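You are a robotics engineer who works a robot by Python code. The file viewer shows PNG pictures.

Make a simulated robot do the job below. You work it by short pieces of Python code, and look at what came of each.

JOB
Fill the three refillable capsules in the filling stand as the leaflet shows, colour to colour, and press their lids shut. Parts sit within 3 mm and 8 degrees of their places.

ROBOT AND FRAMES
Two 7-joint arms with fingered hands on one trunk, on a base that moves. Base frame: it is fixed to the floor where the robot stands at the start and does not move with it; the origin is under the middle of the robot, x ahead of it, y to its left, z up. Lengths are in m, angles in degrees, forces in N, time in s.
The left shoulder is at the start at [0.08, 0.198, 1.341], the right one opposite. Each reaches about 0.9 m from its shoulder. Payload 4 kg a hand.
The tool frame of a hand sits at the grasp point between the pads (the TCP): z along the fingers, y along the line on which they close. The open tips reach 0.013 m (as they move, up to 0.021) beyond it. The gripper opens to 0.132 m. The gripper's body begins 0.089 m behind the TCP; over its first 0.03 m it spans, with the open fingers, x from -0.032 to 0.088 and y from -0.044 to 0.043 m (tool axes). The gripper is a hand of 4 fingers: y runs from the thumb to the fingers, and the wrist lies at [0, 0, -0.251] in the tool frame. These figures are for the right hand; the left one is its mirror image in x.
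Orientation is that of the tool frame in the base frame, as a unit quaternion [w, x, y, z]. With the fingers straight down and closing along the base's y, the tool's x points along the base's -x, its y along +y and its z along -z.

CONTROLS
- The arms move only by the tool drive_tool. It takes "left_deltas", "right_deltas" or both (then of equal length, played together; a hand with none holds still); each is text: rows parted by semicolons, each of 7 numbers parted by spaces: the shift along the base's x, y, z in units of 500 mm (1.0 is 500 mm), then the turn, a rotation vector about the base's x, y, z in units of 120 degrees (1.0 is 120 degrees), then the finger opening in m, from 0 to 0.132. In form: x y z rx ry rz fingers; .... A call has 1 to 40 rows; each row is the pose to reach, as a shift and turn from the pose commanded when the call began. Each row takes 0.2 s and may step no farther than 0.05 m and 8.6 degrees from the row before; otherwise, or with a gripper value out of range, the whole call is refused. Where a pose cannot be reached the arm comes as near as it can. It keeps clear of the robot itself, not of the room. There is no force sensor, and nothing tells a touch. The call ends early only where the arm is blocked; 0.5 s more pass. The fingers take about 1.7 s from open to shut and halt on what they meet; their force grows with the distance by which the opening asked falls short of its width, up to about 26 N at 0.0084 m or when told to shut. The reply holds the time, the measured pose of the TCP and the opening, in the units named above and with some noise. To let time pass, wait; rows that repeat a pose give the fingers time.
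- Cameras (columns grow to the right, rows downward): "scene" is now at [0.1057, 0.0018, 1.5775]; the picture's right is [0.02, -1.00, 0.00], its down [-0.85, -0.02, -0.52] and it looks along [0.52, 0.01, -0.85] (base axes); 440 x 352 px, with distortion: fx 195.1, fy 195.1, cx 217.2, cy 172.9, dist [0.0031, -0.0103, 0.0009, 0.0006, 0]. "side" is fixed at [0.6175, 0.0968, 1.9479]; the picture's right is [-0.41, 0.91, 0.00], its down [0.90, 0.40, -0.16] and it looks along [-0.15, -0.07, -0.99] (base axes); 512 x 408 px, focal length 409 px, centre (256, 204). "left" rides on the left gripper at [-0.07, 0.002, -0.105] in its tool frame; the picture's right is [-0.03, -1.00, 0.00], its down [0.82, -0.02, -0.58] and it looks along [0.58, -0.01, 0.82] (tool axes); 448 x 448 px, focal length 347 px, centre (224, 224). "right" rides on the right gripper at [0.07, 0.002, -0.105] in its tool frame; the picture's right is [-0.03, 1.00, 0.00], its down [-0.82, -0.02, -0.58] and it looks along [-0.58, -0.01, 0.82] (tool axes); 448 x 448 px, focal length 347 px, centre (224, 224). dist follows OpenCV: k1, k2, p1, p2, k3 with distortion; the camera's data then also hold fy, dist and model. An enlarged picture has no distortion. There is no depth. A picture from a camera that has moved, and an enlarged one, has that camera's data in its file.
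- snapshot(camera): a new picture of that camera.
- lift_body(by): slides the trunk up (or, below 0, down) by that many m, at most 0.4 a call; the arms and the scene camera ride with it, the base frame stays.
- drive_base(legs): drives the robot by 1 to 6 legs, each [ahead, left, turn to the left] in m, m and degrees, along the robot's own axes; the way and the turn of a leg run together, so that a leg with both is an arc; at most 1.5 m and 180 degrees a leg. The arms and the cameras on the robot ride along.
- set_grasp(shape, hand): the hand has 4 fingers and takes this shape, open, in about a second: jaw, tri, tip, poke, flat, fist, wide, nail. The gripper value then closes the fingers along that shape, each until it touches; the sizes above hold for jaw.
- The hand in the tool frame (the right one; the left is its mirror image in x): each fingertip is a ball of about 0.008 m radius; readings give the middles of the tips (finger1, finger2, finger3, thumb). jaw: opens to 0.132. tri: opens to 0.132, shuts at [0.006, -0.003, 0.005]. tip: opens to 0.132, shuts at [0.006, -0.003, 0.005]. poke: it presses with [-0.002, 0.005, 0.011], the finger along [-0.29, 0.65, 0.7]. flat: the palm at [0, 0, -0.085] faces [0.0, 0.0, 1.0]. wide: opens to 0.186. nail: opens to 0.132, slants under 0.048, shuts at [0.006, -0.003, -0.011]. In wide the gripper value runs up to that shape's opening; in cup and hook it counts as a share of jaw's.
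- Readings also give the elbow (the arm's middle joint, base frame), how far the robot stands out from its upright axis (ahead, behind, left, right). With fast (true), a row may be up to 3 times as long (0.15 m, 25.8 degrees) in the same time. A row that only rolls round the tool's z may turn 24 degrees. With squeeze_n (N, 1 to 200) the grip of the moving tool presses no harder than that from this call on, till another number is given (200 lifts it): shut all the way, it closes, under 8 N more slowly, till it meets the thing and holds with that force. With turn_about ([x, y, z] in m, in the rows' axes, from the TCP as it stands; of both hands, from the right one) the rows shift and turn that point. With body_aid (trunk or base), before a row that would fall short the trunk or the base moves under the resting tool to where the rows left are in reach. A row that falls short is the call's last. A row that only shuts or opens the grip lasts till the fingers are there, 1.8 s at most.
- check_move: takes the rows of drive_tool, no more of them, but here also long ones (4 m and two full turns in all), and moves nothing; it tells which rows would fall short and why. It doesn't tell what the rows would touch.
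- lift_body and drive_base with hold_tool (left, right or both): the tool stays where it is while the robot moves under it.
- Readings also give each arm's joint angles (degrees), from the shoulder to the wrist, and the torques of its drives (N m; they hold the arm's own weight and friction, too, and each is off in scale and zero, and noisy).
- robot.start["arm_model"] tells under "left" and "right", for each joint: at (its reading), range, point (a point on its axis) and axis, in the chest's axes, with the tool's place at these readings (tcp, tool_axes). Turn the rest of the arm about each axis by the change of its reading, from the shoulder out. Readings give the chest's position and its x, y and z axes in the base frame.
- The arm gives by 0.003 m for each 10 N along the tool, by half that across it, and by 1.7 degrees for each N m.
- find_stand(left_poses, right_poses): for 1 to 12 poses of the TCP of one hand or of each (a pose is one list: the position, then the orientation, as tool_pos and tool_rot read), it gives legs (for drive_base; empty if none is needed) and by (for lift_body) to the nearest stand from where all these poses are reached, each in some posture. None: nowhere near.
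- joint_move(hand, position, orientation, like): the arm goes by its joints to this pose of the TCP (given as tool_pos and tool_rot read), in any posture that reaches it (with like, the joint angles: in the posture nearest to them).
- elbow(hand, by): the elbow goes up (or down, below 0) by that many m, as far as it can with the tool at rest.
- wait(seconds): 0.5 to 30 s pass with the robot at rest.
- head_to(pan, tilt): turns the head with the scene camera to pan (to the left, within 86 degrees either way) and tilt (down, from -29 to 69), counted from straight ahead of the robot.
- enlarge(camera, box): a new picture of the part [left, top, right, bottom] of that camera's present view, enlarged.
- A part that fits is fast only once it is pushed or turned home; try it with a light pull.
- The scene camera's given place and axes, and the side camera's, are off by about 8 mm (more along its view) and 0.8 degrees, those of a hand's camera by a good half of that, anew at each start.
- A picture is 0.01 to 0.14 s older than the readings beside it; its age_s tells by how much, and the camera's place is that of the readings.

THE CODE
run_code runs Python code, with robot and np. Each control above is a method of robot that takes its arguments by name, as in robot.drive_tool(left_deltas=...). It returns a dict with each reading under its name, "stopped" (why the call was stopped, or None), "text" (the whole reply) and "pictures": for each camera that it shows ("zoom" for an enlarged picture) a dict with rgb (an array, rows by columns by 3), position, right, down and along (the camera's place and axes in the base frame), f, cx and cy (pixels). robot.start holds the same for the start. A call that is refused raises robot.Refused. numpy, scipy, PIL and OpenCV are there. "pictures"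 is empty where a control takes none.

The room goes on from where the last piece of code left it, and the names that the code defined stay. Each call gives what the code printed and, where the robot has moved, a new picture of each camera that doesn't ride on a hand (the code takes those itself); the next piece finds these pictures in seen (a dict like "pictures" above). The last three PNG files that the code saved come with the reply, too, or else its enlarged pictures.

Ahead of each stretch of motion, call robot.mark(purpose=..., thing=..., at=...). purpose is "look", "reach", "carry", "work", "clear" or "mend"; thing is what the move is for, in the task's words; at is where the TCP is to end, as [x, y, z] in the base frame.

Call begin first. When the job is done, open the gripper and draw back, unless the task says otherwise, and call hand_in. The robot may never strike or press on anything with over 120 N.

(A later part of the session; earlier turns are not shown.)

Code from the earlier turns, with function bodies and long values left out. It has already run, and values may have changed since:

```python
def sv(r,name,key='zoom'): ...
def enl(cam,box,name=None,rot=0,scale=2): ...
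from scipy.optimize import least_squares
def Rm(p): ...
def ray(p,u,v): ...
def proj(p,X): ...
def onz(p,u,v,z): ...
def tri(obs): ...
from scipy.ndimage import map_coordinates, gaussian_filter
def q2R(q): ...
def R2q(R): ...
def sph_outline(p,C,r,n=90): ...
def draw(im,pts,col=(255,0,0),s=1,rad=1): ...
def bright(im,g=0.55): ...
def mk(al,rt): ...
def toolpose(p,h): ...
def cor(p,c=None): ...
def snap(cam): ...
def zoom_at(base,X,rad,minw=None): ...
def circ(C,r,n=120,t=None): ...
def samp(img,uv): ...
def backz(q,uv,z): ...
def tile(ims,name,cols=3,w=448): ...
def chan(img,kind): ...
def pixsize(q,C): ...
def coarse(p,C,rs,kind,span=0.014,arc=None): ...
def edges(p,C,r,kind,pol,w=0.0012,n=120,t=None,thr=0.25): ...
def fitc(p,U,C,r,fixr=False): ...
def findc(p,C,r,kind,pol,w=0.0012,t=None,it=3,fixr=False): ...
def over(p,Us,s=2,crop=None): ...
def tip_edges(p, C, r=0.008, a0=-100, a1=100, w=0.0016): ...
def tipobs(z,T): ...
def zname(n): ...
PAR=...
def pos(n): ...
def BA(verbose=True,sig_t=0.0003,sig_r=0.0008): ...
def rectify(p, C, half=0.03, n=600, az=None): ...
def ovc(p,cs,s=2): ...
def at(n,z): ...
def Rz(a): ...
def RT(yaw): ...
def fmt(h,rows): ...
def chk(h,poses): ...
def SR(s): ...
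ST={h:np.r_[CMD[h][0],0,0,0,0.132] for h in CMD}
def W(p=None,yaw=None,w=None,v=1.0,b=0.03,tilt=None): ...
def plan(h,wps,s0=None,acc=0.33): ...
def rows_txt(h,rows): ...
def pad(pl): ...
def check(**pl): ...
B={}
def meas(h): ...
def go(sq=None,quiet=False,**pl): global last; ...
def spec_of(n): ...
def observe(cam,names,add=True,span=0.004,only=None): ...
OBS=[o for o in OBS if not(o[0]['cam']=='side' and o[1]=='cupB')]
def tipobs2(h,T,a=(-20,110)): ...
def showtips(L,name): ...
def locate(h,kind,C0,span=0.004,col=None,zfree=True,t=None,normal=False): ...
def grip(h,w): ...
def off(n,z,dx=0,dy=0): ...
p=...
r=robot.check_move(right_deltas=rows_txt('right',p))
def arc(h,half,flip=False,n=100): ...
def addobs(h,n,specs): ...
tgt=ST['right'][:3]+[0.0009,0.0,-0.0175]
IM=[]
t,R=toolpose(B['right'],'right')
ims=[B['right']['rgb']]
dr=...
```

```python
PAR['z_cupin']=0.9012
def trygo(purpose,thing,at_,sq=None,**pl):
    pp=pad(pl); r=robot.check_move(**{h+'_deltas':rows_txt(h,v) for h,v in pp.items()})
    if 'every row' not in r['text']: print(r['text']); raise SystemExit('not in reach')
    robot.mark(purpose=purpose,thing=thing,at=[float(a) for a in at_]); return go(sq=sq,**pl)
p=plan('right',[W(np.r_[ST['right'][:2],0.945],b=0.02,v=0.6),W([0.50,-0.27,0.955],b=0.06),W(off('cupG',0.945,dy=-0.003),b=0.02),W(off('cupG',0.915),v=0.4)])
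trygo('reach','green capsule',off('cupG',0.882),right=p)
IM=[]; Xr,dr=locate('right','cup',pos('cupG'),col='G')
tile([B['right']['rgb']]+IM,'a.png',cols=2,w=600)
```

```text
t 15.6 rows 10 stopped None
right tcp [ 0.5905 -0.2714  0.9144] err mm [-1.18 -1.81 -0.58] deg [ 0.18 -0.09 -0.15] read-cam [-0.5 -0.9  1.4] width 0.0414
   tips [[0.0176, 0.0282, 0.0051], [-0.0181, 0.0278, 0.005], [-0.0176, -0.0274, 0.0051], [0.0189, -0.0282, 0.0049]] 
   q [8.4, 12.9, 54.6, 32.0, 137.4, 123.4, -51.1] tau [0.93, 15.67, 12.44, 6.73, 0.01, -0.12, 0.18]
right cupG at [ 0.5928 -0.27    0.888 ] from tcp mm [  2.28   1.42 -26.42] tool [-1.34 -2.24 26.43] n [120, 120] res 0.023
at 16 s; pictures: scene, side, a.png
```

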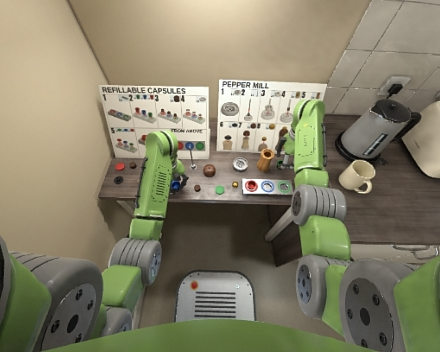

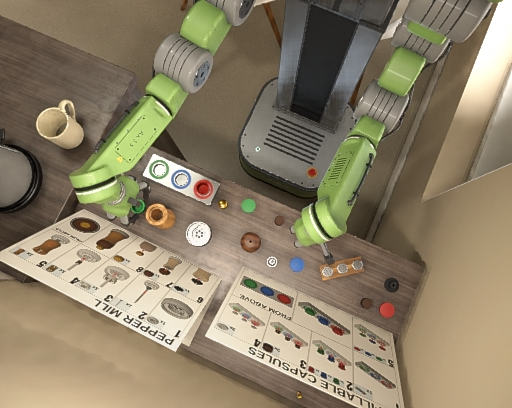

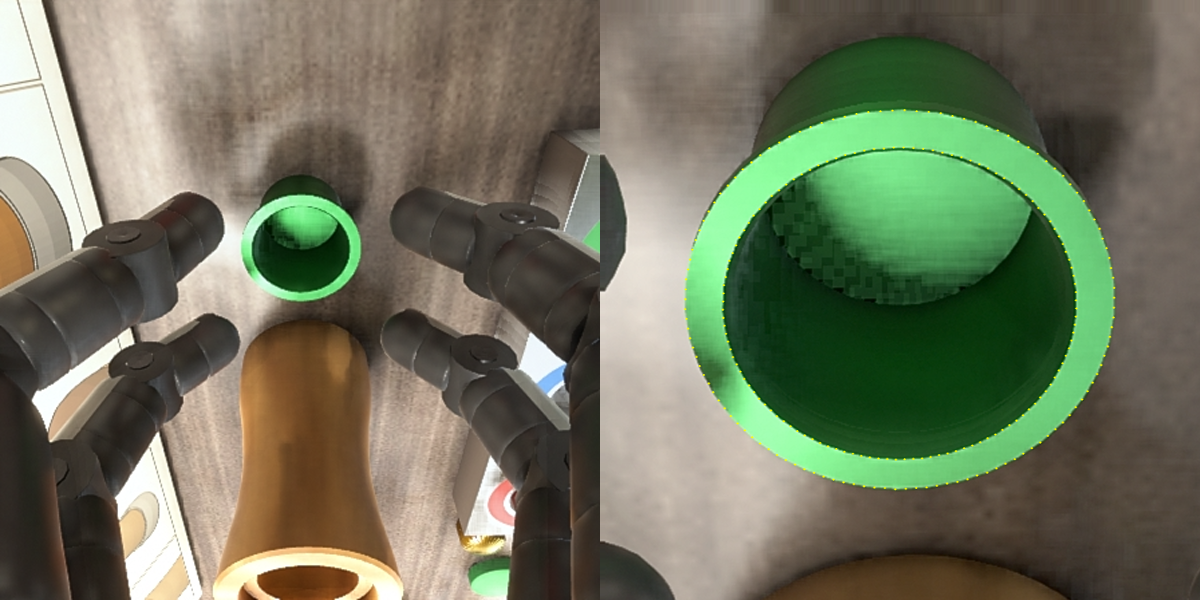

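```python
observe('right',['cupG'])
tg=np.r_[Xr[:2],0.8825]
trygo('reach','green capsule',tg,right=plan('right',[W(tg,v=0.3)]))
IM=[]; Xr,dr=locate('right','cup',pos('cupG'),col='G')
if np.hypot(*dr[:2])<0.003:
    go(sq=6,right=grip('right',0))
    Xr,dr=locate('right','cup',pos('cupG'),col='G',normal=True)
tile([B['right']['rgb']]+IM,'a.png',cols=3,w=600)
```

```text
right cupG cupO [ 0.5928 -0.2701  0.8883] d mm [ 1.09 -0.53] r 18.38 / 18.42 120
right cupG cupI [ 0.5928 -0.2701  0.8883] d mm [ 1.1  -0.55] r 15.14 / 15.17 120
t 17.7 rows 4 stopped None
right tcp [ 0.5905 -0.2695  0.8839] err mm [-2.27  0.42  1.42] deg [ 0.09 -0.11 -0.2 ] read-cam [ 0.1 -0.8  1.5] width 0.0414
   tips [[0.0176, 0.0282, 0.0051], [-0.0181, 0.0278, 0.005], [-0.0176, -0.0274, 0.0051], [0.0189, -0.0282, 0.0049]] 
   q [8.3, 13.7, 49.3, 32.9, 140.5, 117.8, -47.8] tau [0.4, 16.33, 11.83, 6.01, -0.02, -0.15, 0.16]
right cupG at [ 0.5923 -0.2689  0.8884] from tcp mm [1.77 0.63 4.51] tool [-0.64 -1.78 -4.5 ] n [120, 118] res 0.013 
t 19.7 rows 1 stopped None
right tcp [ 0.5907 -0.2696  0.8838] err mm [-2.09  0.34  1.33] deg [ 0.1  -0.1  -0.21] read-cam [ 0.1 -0.7  1.4] width 0.0083
   tips [[0.0181, 0.009, 0.0051], [-0.0179, 0.0107, 0.0041], [-0.018, -0.0111, 0.0048], [0.0189, -0.0106, 0.0054]] 
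   q [8.3, 13.8, 49.3, 32.9, 140.6, 117.8, -47.8] tau [0.84, 15.82, 12.12, 6.46, -0.05, -0.07, 0.13]
right cupG at [ 0.5912 -0.2699  0.8902] from tcp mm [ 0.57 -0.28  6.34] tool [ 0.27 -0.58 -6.34] n [59, 66] res 0.02 ('tilt', array([-2.3,  1.5]))
at 20 s; pictures: scene, side, a.png
```

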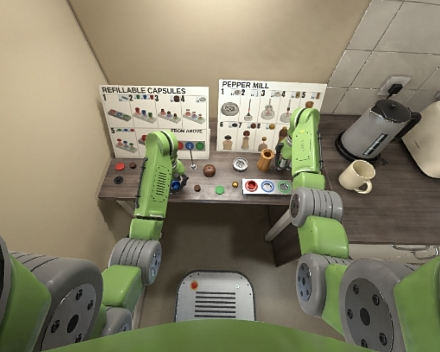

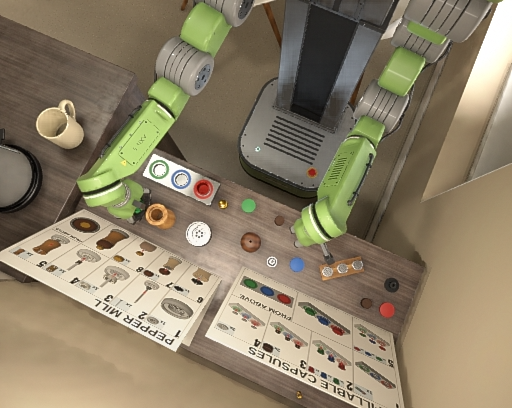

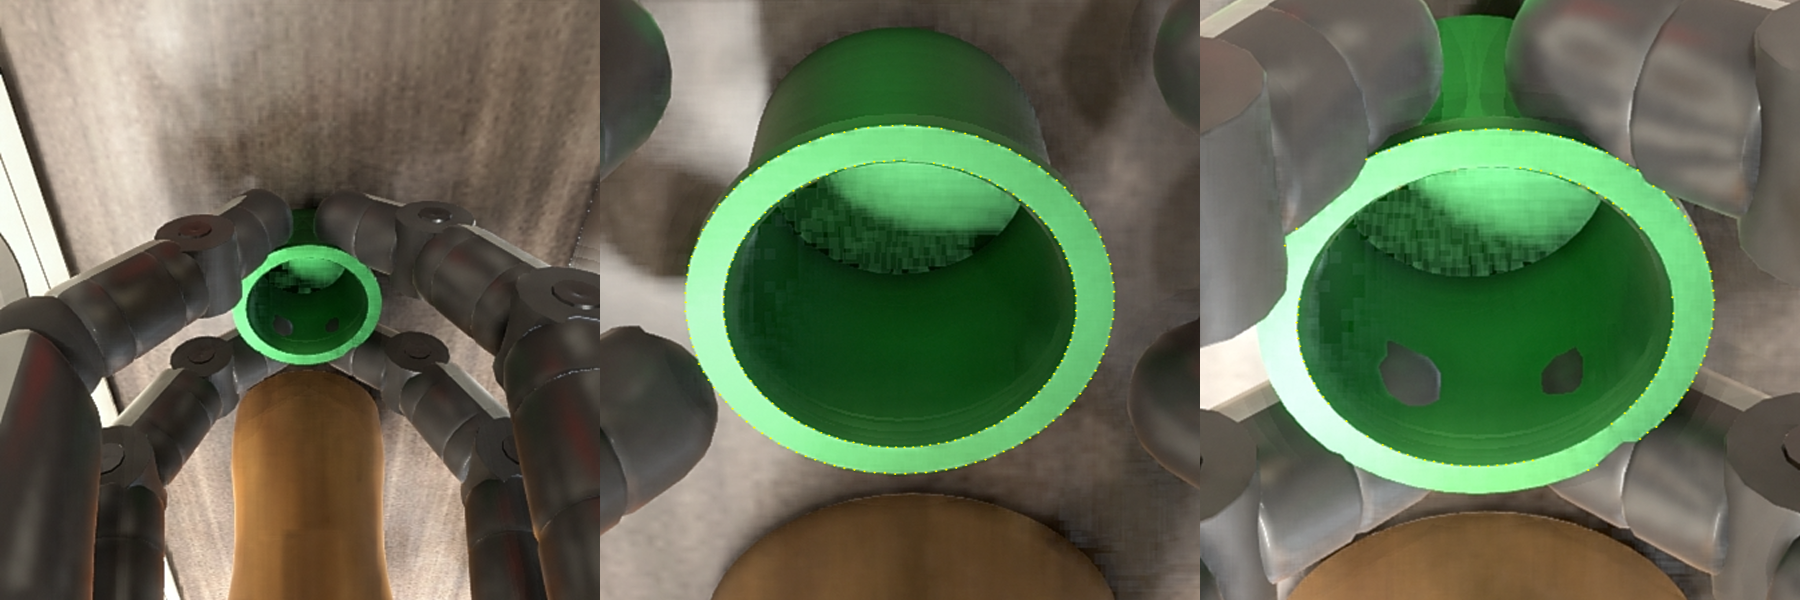

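```python
def frame(nx,ny):
    N=np.array([nx,ny,1.]);N/=np.linalg.norm(N); ex=np.array([1.,0,0]); ex-=N*(ex@N); ex/=np.linalg.norm(ex); return ex,np.cross(N,ex),N
def fit3d(p,C,circles,n0=(0,0),ws=(0.002,0.001,0.0006,0.0005),free='xyzn',img=True):
    q=cor(p); a=np.r_[C,n0].astype(float); a0=a.copy(); H,Wd=p['rgb'].shape[:2]; ch={c[2]:chan(p['rgb'],c[2]) for c in circles}
    for w in ws:
        ex,ey,N=frame(*a[3:]); Us=[]
        for r,dz,kind,pol,t in circles:
            t=np.linspace(0,2*np.pi,120,endpoint=False) if t is None else t
            m=int(max(w/pixsize(q,C)*2,9)); rr_=r+np.linspace(-w,w,2*m+1)
            P=a[:3]+dz*N+rr_[None,:,None]*(np.outer(np.cos(t),ex)+np.outer(np.sin(t),ey))[:,None,:]
            uv=proj(q,P); v=samp(ch[kind],uv)[...,0]; g=gaussian_filter(v,(0,1.5),order=(0,1),mode='nearest'); g=np.abs(g) if pol==0 else -pol*g
            k=g.argmax(1);i=np.arange(len(t));s=g[i,k];U=uv[i,k]
            ok=(k>0)&(k<2*m)&(s>0.15*np.percentile(s,70))&(U[:,0]>2)&(U[:,0]<Wd-2)&(U[:,1]>2)&(U[:,1]<H-2); Us.append(U[ok])
        def f(b,split=False):
            N=frame(*b[3:])[2]; out=[]
            for (r,dz,*_),U in zip(circles,Us):
                d=np.stack([(U[:,0]-q['cx'])/q['f'],(U[:,1]-q['cy'])/q['f'],np.ones(len(U))],-1)@Rm(q); c=b[:3]+dz*N
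                X=q['position']+d*(((c-q['position'])@N)/(d@N))[:,None]; out.append((np.linalg.norm(X-c,axis=1)-r)/(w/6))
            if split: return out
            return np.concatenate(out+[[(b[2]-a0[2])*(0 if 'z' in free else 1e5)]]*20+[(b[3:]-a0[3:])*(0 if 'n' in free else 1e4)]*20)
        a=least_squares(f,a,loss='cauchy',x_scale=[1e-3]*3+[1e-2]*2).x
    res=f(a,True); good=[U[np.abs(r_)<2] for U,r_ in zip(Us,res)]
    if img: IM.append(over(p,good,s=1))
    return a,[(len(g_),round(float(np.median(r_))*ws[-1]/6*1000,2) if len(r_) else None) for g_,r_ in zip(good,res)]
def heldcup(h,col,dz=0.0065):
    t,R=toolpose(B[h],h); C=t+[0,0,dz]; p=zoom_at(B[h],C,0.027); c=col.lower()
    a,info=fit3d(p,C,[(PAR['cupO'],0,col,1,None),(PAR['cupI'],0,c,-1,None)])
    N=frame(*a[3:])[2]; print(h,'cup rim from tcp',np.round((a[:3]-t)*1000,2),'normal deg',np.round(np.degrees(a[3:]),1),'foot from tcp',np.round((a[:3]-0.028*N-t)*1000,2),info)
    return a,t
IM=[]; a,t=heldcup('right','G'); B['left']=snap('left'); al,tl=heldcup('left','B')
tile(IM,'a.png',cols=2,w=700)
```

```text
right cup rim from tcp [ 0.57 -0.31  6.41] normal deg [-2.5  1.5] foot from tcp [  1.79  -1.05 -21.55] [(86, -0.0), (119, -0.0)]
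left cup rim from tcp [ 0.14 -0.39  6.4 ] normal deg [-1.5  0.6] foot from tcp [  0.89  -0.71 -21.58] [(90, -0.0), (116, 0.0)]
at 20 s; pictures: a.png
```

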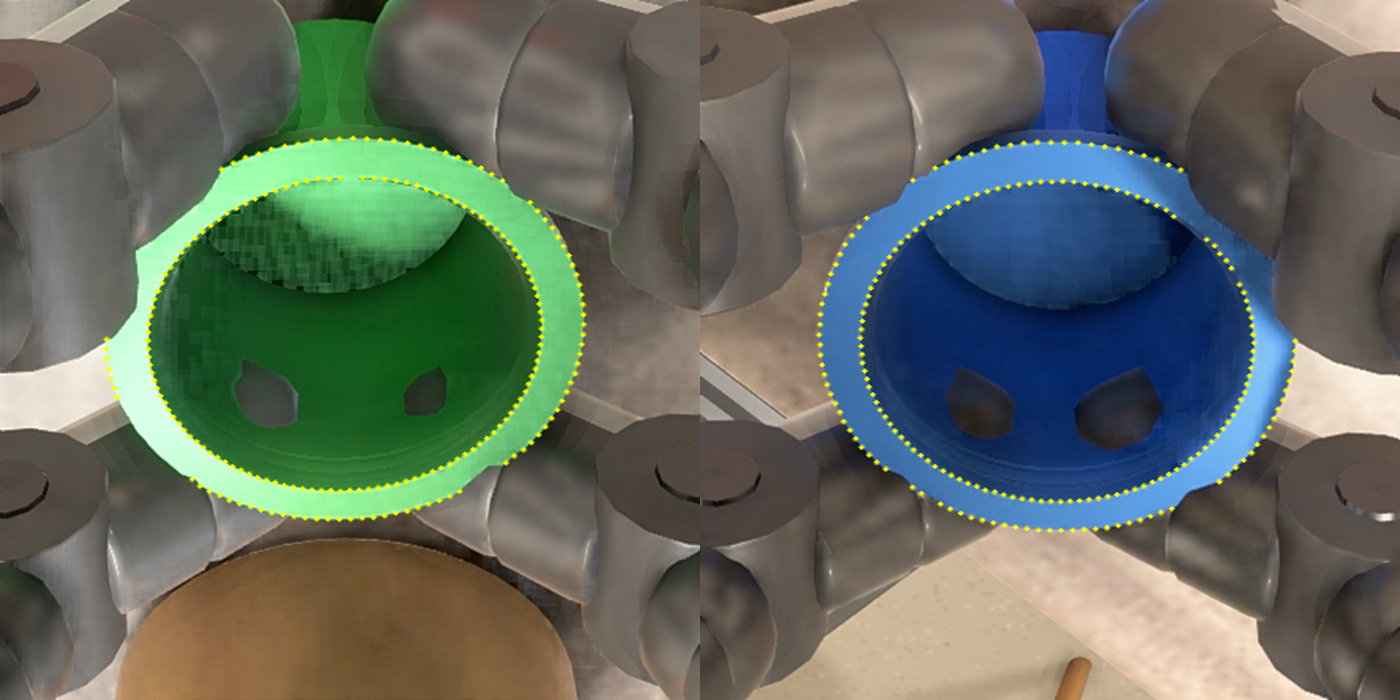

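```python
tg=off('ringG',0.9135,-0.0008,0.0006)
p=plan('right',[W(np.r_[ST['right'][:2],0.935]+[-0.003,-0.003,0],b=0.025,v=0.6),W(np.r_[tg[:2],0.937],tilt=(1.5,2.5),b=0.02),W(tg,v=0.3)])
trygo('carry','green capsule',off('ringG',0.901),right=p)
def ringfit(h,n,z=None,neigh=None):
    C0=pos(n); p=zoom_at(B[h],C0,0.034); c=n[-1]
    a,info=fit3d(p,C0,[(PAR['ringO'],0,c,1,arc(h,72)),(PAR['ringI'],0,c,-1,arc(h,25,n=40))],ws=(0.004,0.002,0.001,0.0005),free='xyz')
    print(h,n,a[:3],'vs map',np.round((a[:3]-C0)*1000,2),info); return a[:3]
IM=[]; a,t=heldcup('right','G'); Xg=ringfit('right','ringG')
foot=a[:3]-0.028*frame(*a[3:])[2]; print('ring - foot mm',(Xg-foot)*1000)
tile([B['right']['rgb']]+IM,'a.png',cols=3,w=600)
```

```text
t 21.8 rows 8 stopped None
right tcp [ 0.4785 -0.2614  0.9156] err mm [0.47 0.68 2.15] deg [-0.2   0.1  -0.14] read-cam [-0.4 -1.9  1.1] width 0.0082
   tips [[0.0181, 0.009, 0.0051], [-0.0179, 0.0107, 0.0041], [-0.018, -0.0111, 0.0048], [0.0189, -0.0106, 0.0054]] 
   q [9.9, -18.4, 76.0, 45.6, 131.0, 134.3, -59.4] tau [0.65, 10.06, 12.14, 6.45, -0.07, 0.09, 0.11]
right cup rim from tcp [ 0.81 -0.4   6.26] normal deg [-0.2  0.3] foot from tcp [  0.88  -0.57 -21.74] [(91, -0.01), (120, -0.0)]
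right ringG [ 0.4797 -0.2619  0.8871] vs map [0.86 0.82 0.57] [(84, 0.0), (39, 0.0)]
ring - foot mm [ 0.3109  0.1102 -6.7976]
at 22 s; pictures: scene, side, a.png
```

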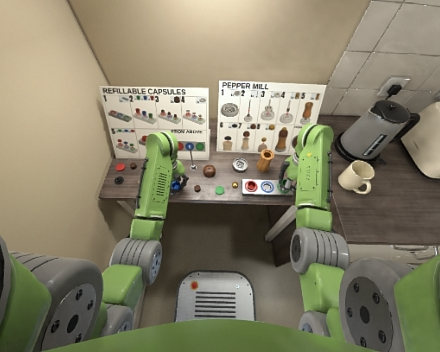

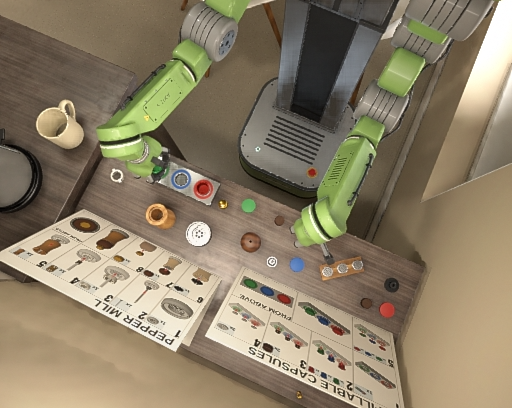

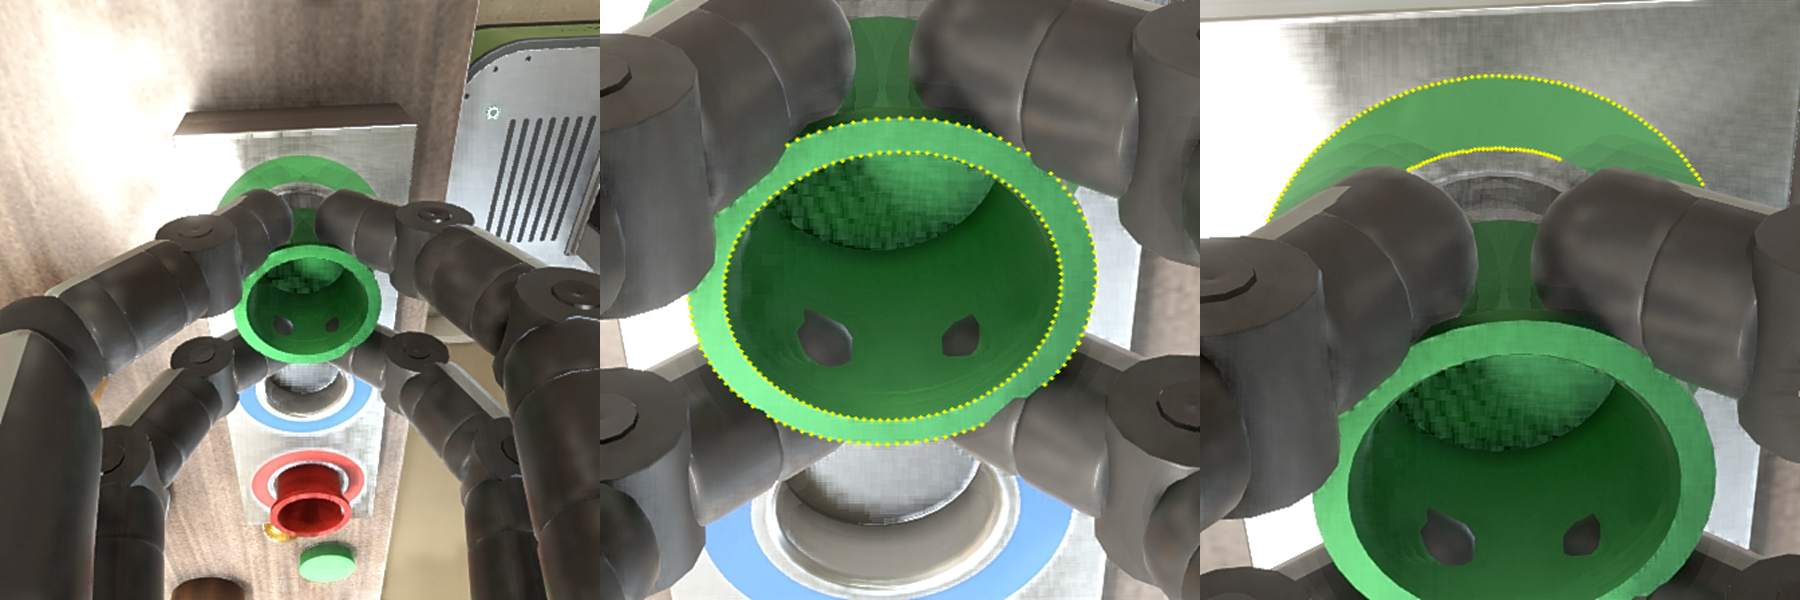

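```python
addobs('right','ringG',[arc('right',70),arc('right',25)]); addobs('right','ringB',[arc('right',60,True),arc('right',50,True)])
tg=ST['right'][:3]+[0.0002,0,-0.0125]
trygo('carry','green capsule',tg,right=plan('right',[W(tg,v=0.12)]))
IM=[]; a,t=heldcup('right','G'); print(a[:3])
robot.mark(purpose='clear',thing='green capsule',at=tg.tolist())
go(right=grip('right',0.036))
Xr,dr=locate('right','cup',at('ringG',0.901),col='G',normal=True)
tile([B['right']['rgb']]+IM,'a.png',cols=3,w=600)
```

```text
ringG ringO [ 0.4797 -0.2617  0.8865] d [0.85 1.  ] 87
ringG ringI [ 0.4797 -0.2616  0.8865] d [0.87 1.05] 100
ringB ringO [ 0.4798 -0.1958  0.8865] d [0.9  1.13] 100
ringB ringI [ 0.4798 -0.1959  0.8865] d [0.88 1.09] 100
t 22.9 rows 3 stopped None
right tcp [ 0.4772 -0.2624  0.901 ] err mm [-1.05 -0.32  0.01] deg [-0.14  0.01 -0.24] read-cam [ 1.2 -0.4  1.8] width 0.0083
   tips [[0.0181, 0.009, 0.0051], [-0.0179, 0.0107, 0.0041], [-0.018, -0.0111, 0.0048], [0.0195, -0.0109, 0.0037]] 
   q [9.9, -17.9, 73.4, 46.3, 132.7, 131.9, -57.8] tau [0.94, 9.97, 11.84, 6.67, -0.06, -0.08, 0.12]
right cup rim from tcp [ 0.88 -0.45  6.37] normal deg [-0.3  0.4] foot from tcp [  1.04  -0.64 -21.63] [(92, -0.01), (120, -0.0)]
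[ 0.4781 -0.2629  0.9074]
t 24.6 rows 1 stopped None
right tcp [ 0.477  -0.2624  0.901 ] err mm [-1.23 -0.35 -0.01] deg [-0.16  0.   -0.23] read-cam [ 1.3 -0.5  1.8] width 0.0375
   tips [[0.0183, 0.0258, 0.0052], [-0.0186, 0.0259, 0.0047], [-0.0179, -0.0256, 0.0049], [0.0178, -0.0263, 0.005]] 
   q [9.9, -17.9, 73.4, 46.3, 132.7, 131.9, -57.8] tau [0.88, 10.51, 11.63, 6.21, -0.02, -0.04, 0.1]
right cupG at [ 0.4792 -0.2628  0.9012] from tcp mm [ 2.16 -0.39  0.24] tool [ 0.38 -2.15 -0.35] n [108, 117] res 0.022 ('tilt', array([-0.3,  0. ]))
at 25 s; pictures: scene, side, a.png
```

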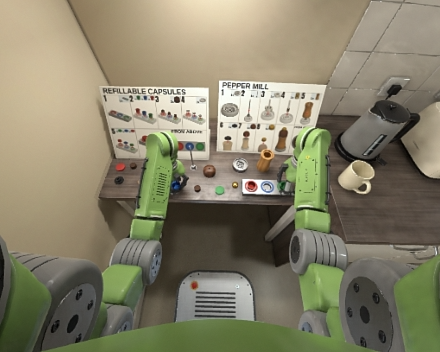

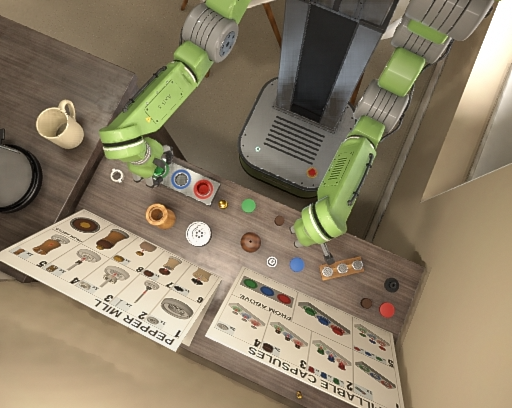

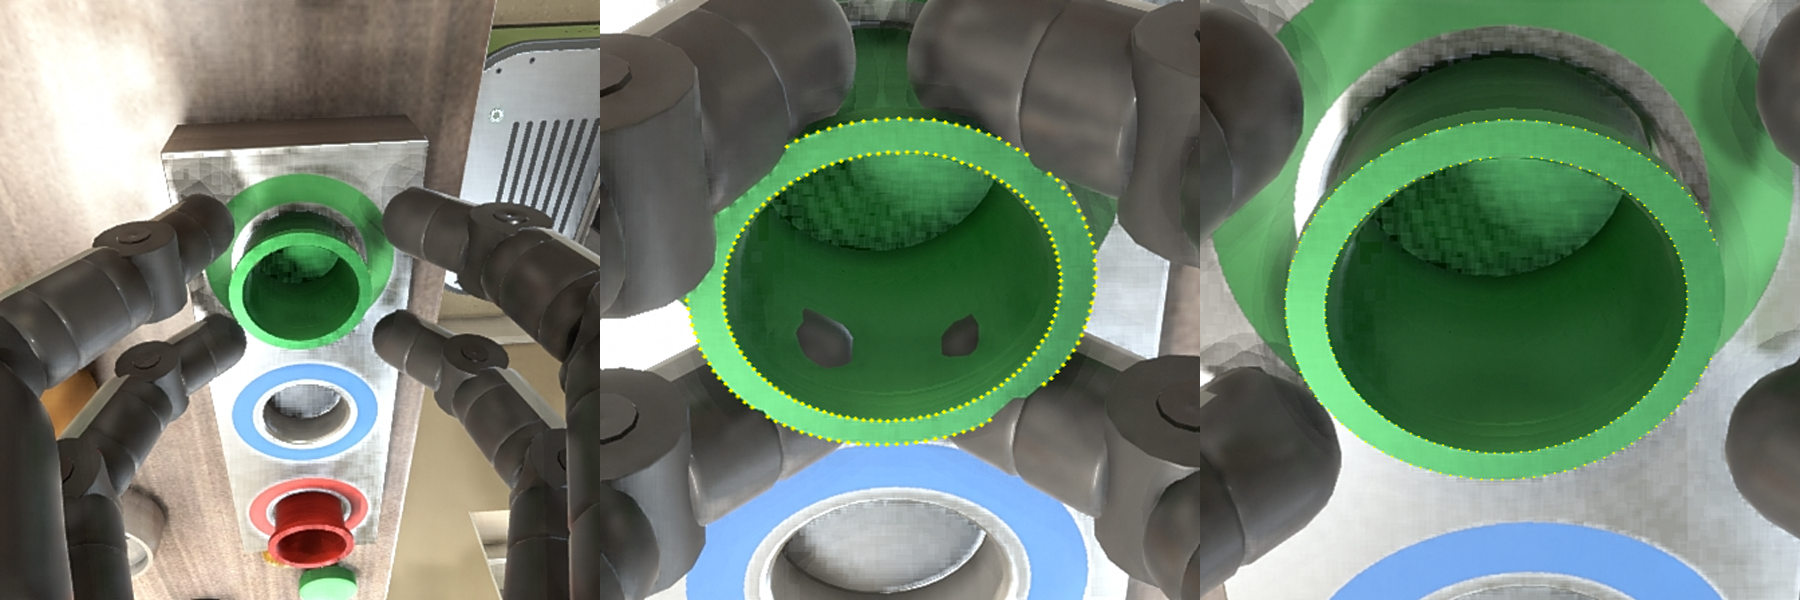

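```python
p=plan('right',[W(np.r_[ST['right'][:2],0.94],b=0.02,v=0.6),W(off('puckR',0.942),tilt=(0,0))])
trygo('clear','green capsule',off('puckR',0.942),right=p)
IM=[]; observe('right',['puckR'])
tg=off('ringB',0.9125,0,0.0)
p=plan('left',[W(np.r_[ST['left'][:2],0.948],yaw=50,b=0.035,v=0.7),W(np.r_[tg[:2],0.945],yaw=90,tilt=(-0.3,1.7),b=0.025),W(tg,v=0.25)])
trygo('carry','blue capsule',off('ringB',0.901),left=p)
IM=[]; a,t=heldcup('left','B'); Xg=ringfit('left','ringB')
foot=a[:3]-0.028*frame(*a[3:])[2]; print('ring - foot mm',(Xg-foot)*1000)
tile([B['left']['rgb']]+IM,'a.png',cols=3,w=600)
```

```text
t 26.3 rows 6 stopped None
right tcp [ 0.4646 -0.3416  0.9422] err mm [-2.09  0.54  0.19] deg [ 0.16  0.31 -0.2 ] read-cam [ 0.9 -1.4  2.7] width 0.0375
   tips [[0.0183, 0.0258, 0.0052], [-0.0186, 0.0259, 0.0047], [-0.0179, -0.0256, 0.0049], [0.0178, -0.0263, 0.005]] 
   q [20.8, -19.7, 81.0, 45.0, 129.5, 135.5, -71.3] tau [0.31, 10.22, 12.11, 6.61, -0.13, -0.13, 0.17]
right puckR puck [ 0.4671 -0.3428  0.8771] d mm [ 0.35 -0.69] r 12.84 / 12.71 119
t 30.2 rows 15 stopped None
left tcp [ 0.4787 -0.1965  0.9139] err mm [-0.26  0.47  1.42] deg [0.37 0.25 0.3 ] read-cam [-0.7  1.3 -1.6] width 0.0073
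   tips [[-0.0182, 0.0084, 0.004], [0.0178, 0.0081, 0.0031], [0.0184, -0.007, 0.0042], [-0.018, -0.0111, 0.0029]] 
   q [-44.2, 37.0, 14.7, 49.2, 136.0, 127.5, -0.7] tau [0.3, 16.8, 12.03, 6.53, 0.02, 0.13, -0.02]
left cup rim from tcp [ 0.47 -0.14  6.36] normal deg [ 0. -1.] foot from tcp [  0.46   0.33 -21.63] [(81, -0.01), (74, 0.05)]
left ringB [ 0.4808 -0.1975  0.8884] vs map [ 1.91 -0.57  1.9 ] [(76, 0.0), (34, 0.0)]
ring - foot mm [ 1.7068 -1.3704 -3.848 ]
at 30 s; pictures: scene, side, a.png
```

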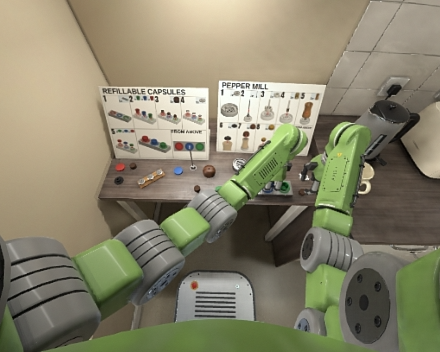

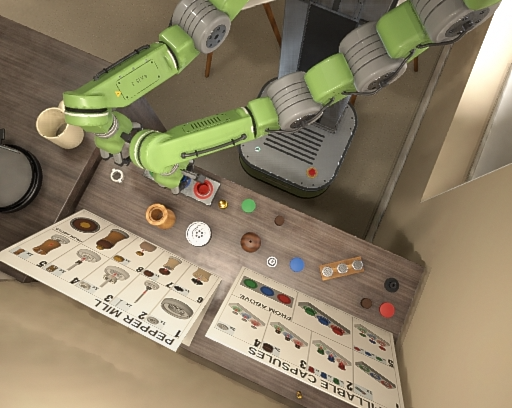

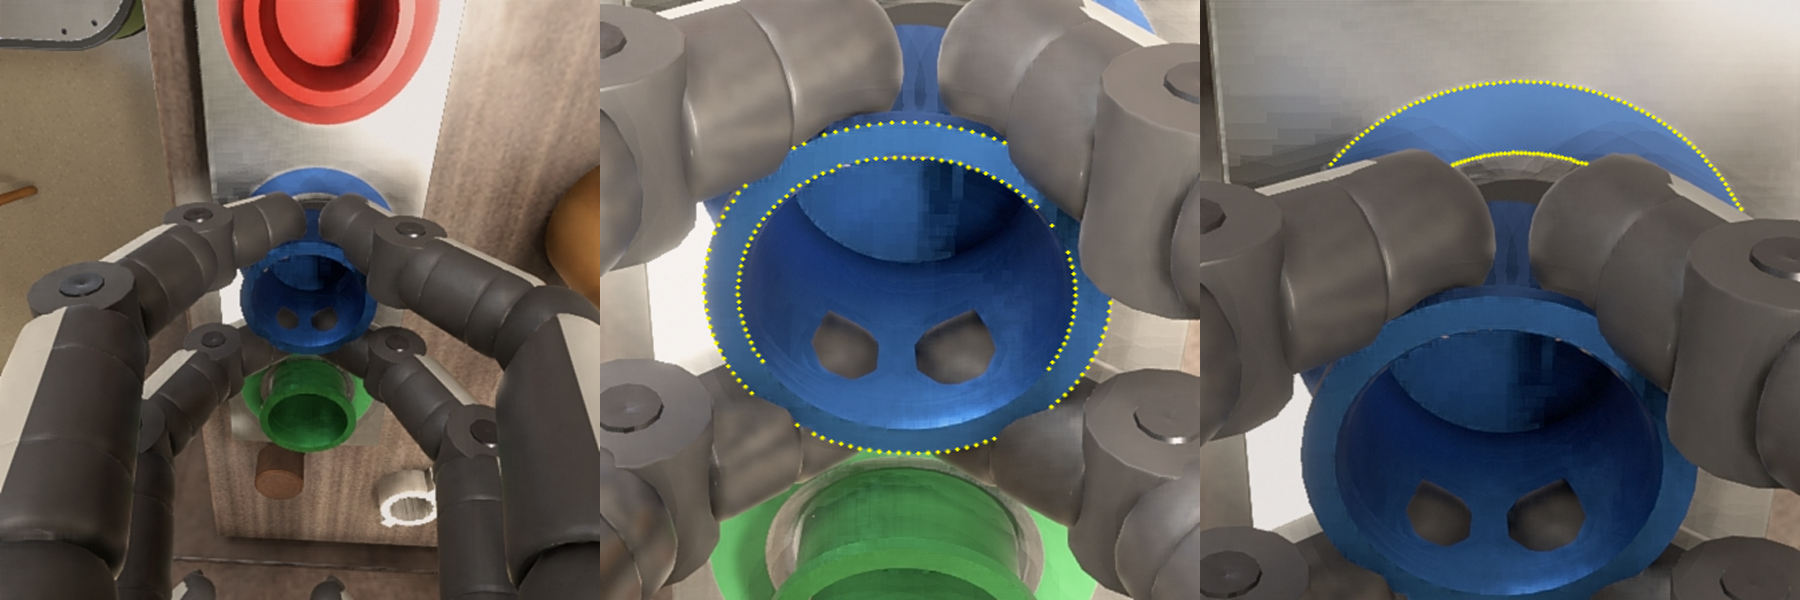

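```python
IM=[]
X,_=locate('left','cup',at('ringG',0.9012)+[0.0019,-0.0006,0.001],col='G'); print(X-at('ringG',0.9012))
for n,fl in [('ringR',True),('ringB',False)]:
    C0=pos(n); p=zoom_at(B['left'],C0,0.034); c=n[-1]
    a_,info=fit3d(p,C0+[0.0019,-0.0006,0.001],[(PAR['ringO'],0,c,1,arc('left',70,fl))],ws=(0.003,0.002,0.001,0.0005),free='xyz'); print(n,(a_[:3]-C0)*1000,info)
    U=edges(p,a_[:3],PAR['ringO'],c,1,w=0.0006,t=arc('left',58,fl)); OBS.append((p,n,'ringO',U))
B['side']=snap('side'); observe('side',['ringR'],add=False)
tile(IM,'a.png',cols=3,w=500)
```

```text
left cupG at [ 0.4813 -0.264   0.9028] from tcp mm [  2.68 -67.52 -11.1 ] tool [67.55 -2.69 10.94] n [82, 82] res 0.031 
[ 0.0025 -0.0013  0.0016]
ringR [ 1.708  -0.581   2.0024] [(100, 0.0)]
ringB [ 1.9047 -0.5457  1.9866] [(78, -0.0)]
side ringR ringO [ 0.479  -0.1311  0.8865] d mm [-0.01  0.01] r 26.84 / 26.85 104
side ringR ringI [ 0.479  -0.1311  0.8865] d mm [0.05 0.07] r 19.23 / 19.28 77
at 30 s; pictures: a.png
```

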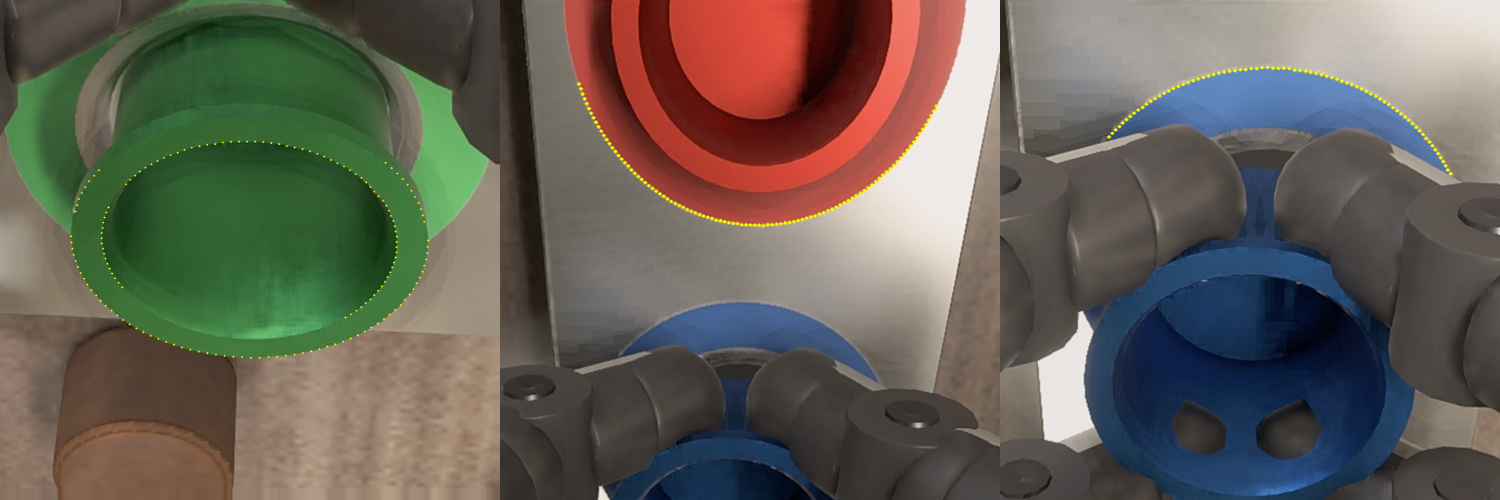

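```python
tg=ST['left'][:3]+[0.0015,-0.0012,-0.0105]
trygo('carry','blue capsule',tg,left=plan('left',[W(tg+[0,0,0.009],v=0.1,b=0.002),W(tg,v=0.1)]))
IM=[]; a,t=heldcup('left','B')
robot.mark(purpose='clear',thing='blue capsule',at=tg.tolist())
go(left=grip('left',0.036))
Xr,dr=locate('left','cup',at('ringB',0.902),col='B',normal=True)
tile([B['left']['rgb']]+IM,'a.png',cols=3,w=600)
```

```text
t 31.3 rows 3 stopped None
left tcp [ 0.4802 -0.1969  0.9025] err mm [-0.18  1.21  0.46] deg [0.33 0.17 0.32] read-cam [-1.3  1.2  0.5] width 0.0073
   tips [[-0.0182, 0.0084, 0.004], [0.0178, 0.0081, 0.0031], [0.0184, -0.007, 0.0042], [-0.0182, -0.0098, 0.0039]] 
   q [-44.1, 38.1, 12.8, 48.1, 137.8, 124.6, 1.0] tau [0.12, 17.01, 12.26, 6.63, -0.01, 0.15, -0.07]
left cup rim from tcp [ 0.45 -0.12  6.44] normal deg [-0.1 -1. ] foot from tcp [  0.49   0.36 -21.56] [(78, -0.05), (75, 0.05)]
t 32.4 rows 1 stopped None
left tcp [ 0.4803 -0.1968  0.9026] err mm [-0.13  1.31  0.55] deg [0.33 0.14 0.33] read-cam [-1.4  1.3  0.5] width 0.0372
   tips [[-0.0184, 0.0259, 0.0047], [0.0179, 0.026, 0.0049], [0.017, -0.0271, 0.005], [-0.0182, -0.0263, 0.0048]] 
   q [-44.1, 38.1, 12.8, 48.1, 137.8, 124.6, 1.0] tau [0.05, 16.74, 11.89, 6.54, 0.03, 0.08, 0.0]
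left cupB at [ 0.4807 -0.1976  0.9019] from tcp mm [ 0.39 -0.75 -0.7 ] tool [ 0.75 -0.41  0.69] n [93, 81] res 0.031 ('tilt', array([-0.5, -0.4]))
at 32 s; pictures: scene, side, a.png
```

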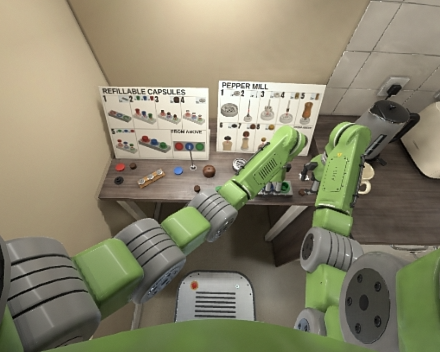

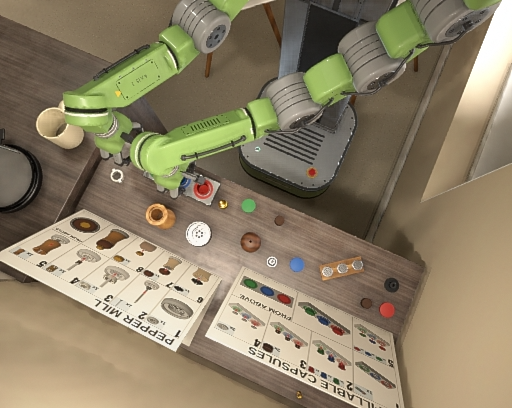

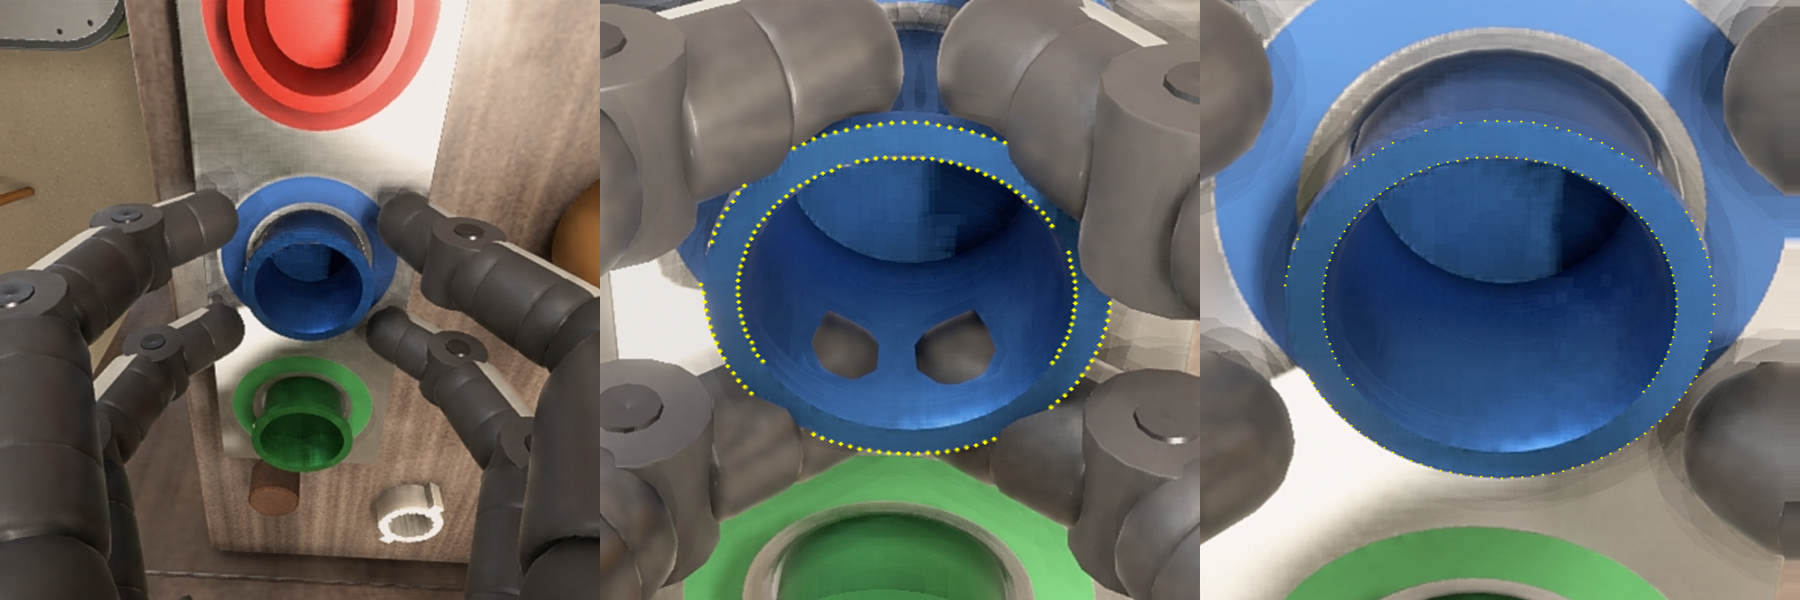

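```python
robot.mark(purpose='reach',thing='coffee puck',at=off('puckR',0.88).tolist())
r=robot.set_grasp(shape='tri',hand='right'); ST['right'][6]=0.132
print(r['time'],r['right_width'],r['right_fingertips'],r['right_tool_pos'])
meas('right'); tile([B['right']['rgb']],'a.png',cols=1,w=700)
```

```text
33.3 0.1264 [[0.0182, 0.0733, 0.0051], [-0.0175, 0.0724, 0.0062], [-0.0178, -0.0728, 0.0065], [0.0165, -0.0726, 0.0056]] [0.4657, -0.3448, 0.9449]
at 33 s; pictures: scene, side, a.png
```

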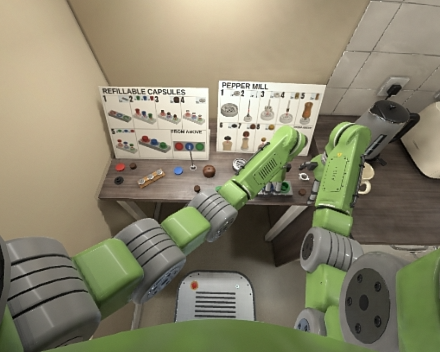

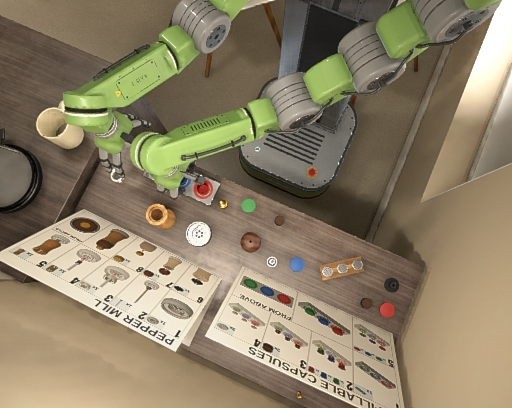

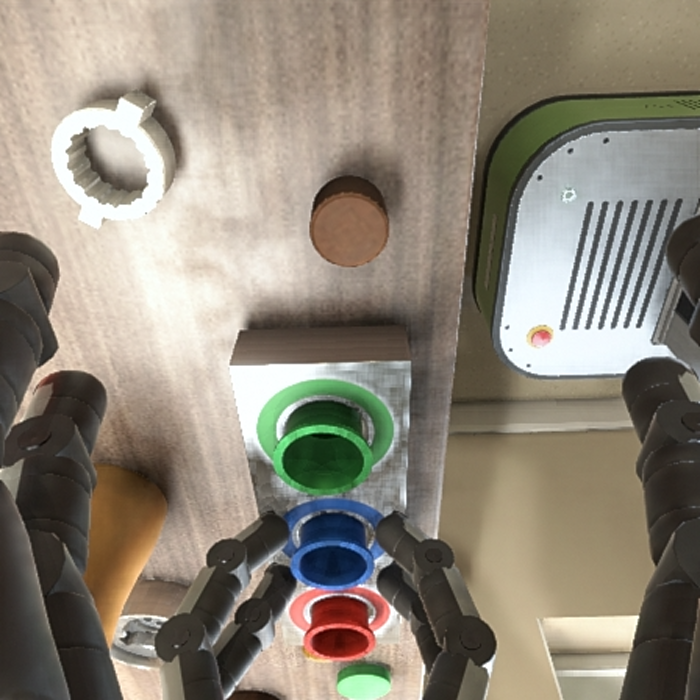

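```python
tg=off('puckR',0.908,0.001,0.004)
trygo('reach','coffee puck',off('puckR',0.88),right=plan('right',[W(tg,w=0.036,v=1.0)]))
tile([B['right']['rgb']],'a.png',cols=1,w=800)
```

```text
t 35.8 rows 10 stopped None
right tcp [ 0.4662 -0.3395  0.9082] err mm [-1.52 -1.32  0.21] deg [ 0.18  0.35 -0.33] read-cam [-0.4 -0.9  2.2] width 0.0357
   tips [[0.0181, 0.0234, 0.0048], [-0.0175, 0.0243, 0.0052], [-0.0182, -0.023, 0.0049], [0.0182, -0.0258, 0.005]] 
   q [20.2, -18.8, 74.6, 47.1, 133.4, 129.5, -66.7] tau [0.82, 9.99, 11.89, 6.31, -0.05, -0.01, 0.12]
at 36 s; pictures: scene, side, a.png
```

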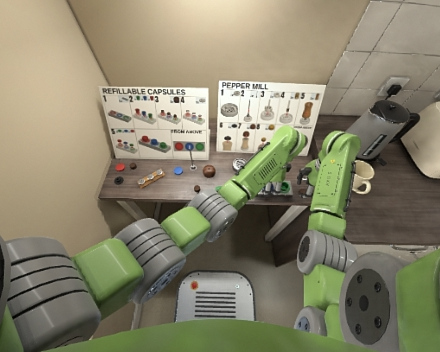

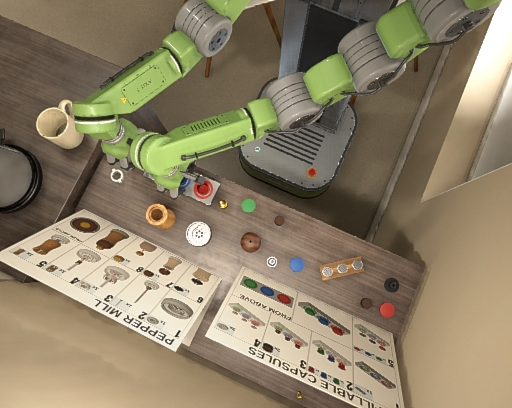

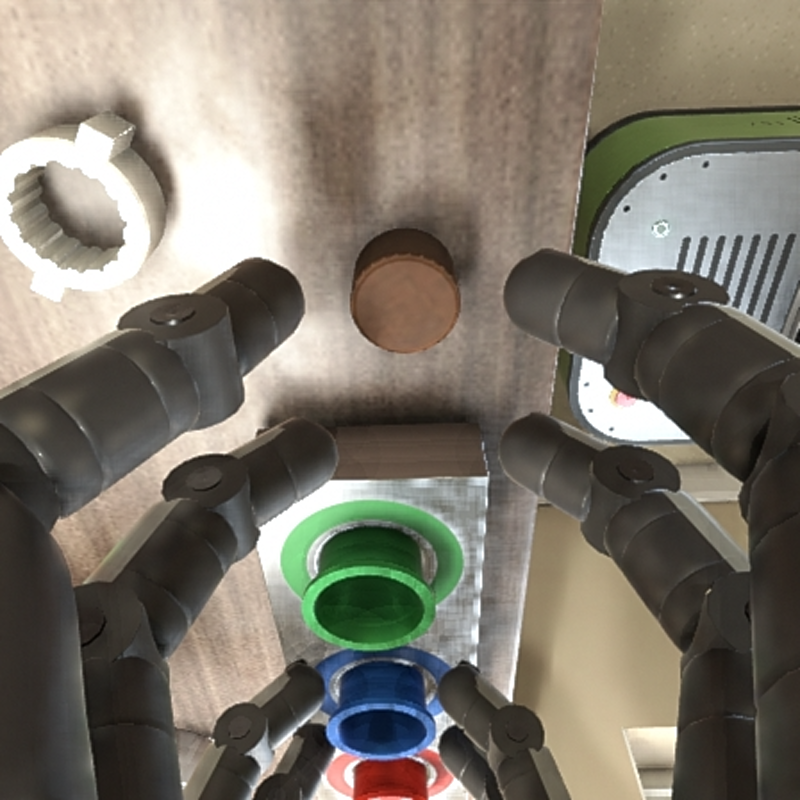

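```python
def puckfit(h,C,free='xyz',span=0.005):
    p=zoom_at(B[h],C,0.021); C1=coarse(p,C,[(PAR['puck'],1)],'P',span=span)
    a,info=fit3d(p,C1,[(PAR['puck'],0,'P',1,None)],free=free,ws=(0.0015,0.001,0.0006)); t,R=toolpose(p,h)
    print(h,'puck',a[:3],'from tcp',np.round((a[:3]-t)*1000,2),'n',np.round(np.degrees(a[3:]),1),info); return a,a[:3]-t
IM=[]; a,d=puckfit('right',pos('puckR'),free='xy'); a2,d2=puckfit('right',pos('puckR'))
X,_=locate('right','cup',at('ringG',0.9012),col='G'); print((X-at('ringG',0.9012))*1000)
tg=ST['right'][:3]+d+[-0.0004,-0.0005,0.001]; print(tg)
trygo('reach','coffee puck',tg,right=plan('right',[W(tg,w=0.026,v=0.3)]))
a,d=puckfit('right',pos('puckR'),free='xy'); a2,d2=puckfit('right',pos('puckR'))
X,_=locate('right','cup',at('ringG',0.9012),col='G'); print((X-at('ringG',0.9012))*1000)
tile([B['right']['rgb']]+IM,'a.png',cols=4,w=450)
```

```text
right puck [ 0.467  -0.3436  0.8772] from tcp [  0.84  -4.16 -31.06] n [ 0. -0.] [(95, 0.07)]
right puck [ 0.4671 -0.3441  0.8782] from tcp [  0.85  -4.61 -29.97] n [ 0. -0.] [(111, 0.0)]
right cupG at [ 0.4798 -0.2635  0.9014] from tcp mm [13.58 75.99 -6.78] tool [-76.04 -13.19   6.94] n [120, 103] res 0.03 
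[ 0.9533 -0.7939  0.2225]
[ 0.4682 -0.3428  0.8779]
t 37.1 rows 4 stopped None
right tcp [ 0.4668 -0.3413  0.8782] err mm [-1.35  1.48  0.29] deg [ 0.2   0.36 -0.27] read-cam [ 0.5 -1.1  1.6] width 0.0259
   tips [[0.0178, 0.0174, 0.0043], [-0.0176, 0.0169, 0.0045], [-0.018, -0.0169, 0.0044], [0.0183, -0.02, 0.0035]] 
   q [20.6, -17.0, 69.0, 47.5, 136.8, 124.0, -63.7] tau [0.97, 10.26, 11.43, 6.69, 0.0, -0.15, 0.15]
right puck [ 0.4672 -0.3418  0.8772] from tcp [ 0.43 -0.5  -1.09] n [-0. -0.] [(98, 0.09)]
right puck [ 0.4672 -0.3424  0.878 ] from tcp [ 0.36 -1.05 -0.22] n [-0. -0.] [(111, -0.0)]
right cupG at [ 0.4798 -0.2617  0.9015] from tcp mm [12.97 79.67 23.24] tool [-79.81 -12.45 -23.04] n [120, 102] res 0.028 
[0.9451 1.0372 0.2824]
at 37 s; pictures: scene, side, a.png
```

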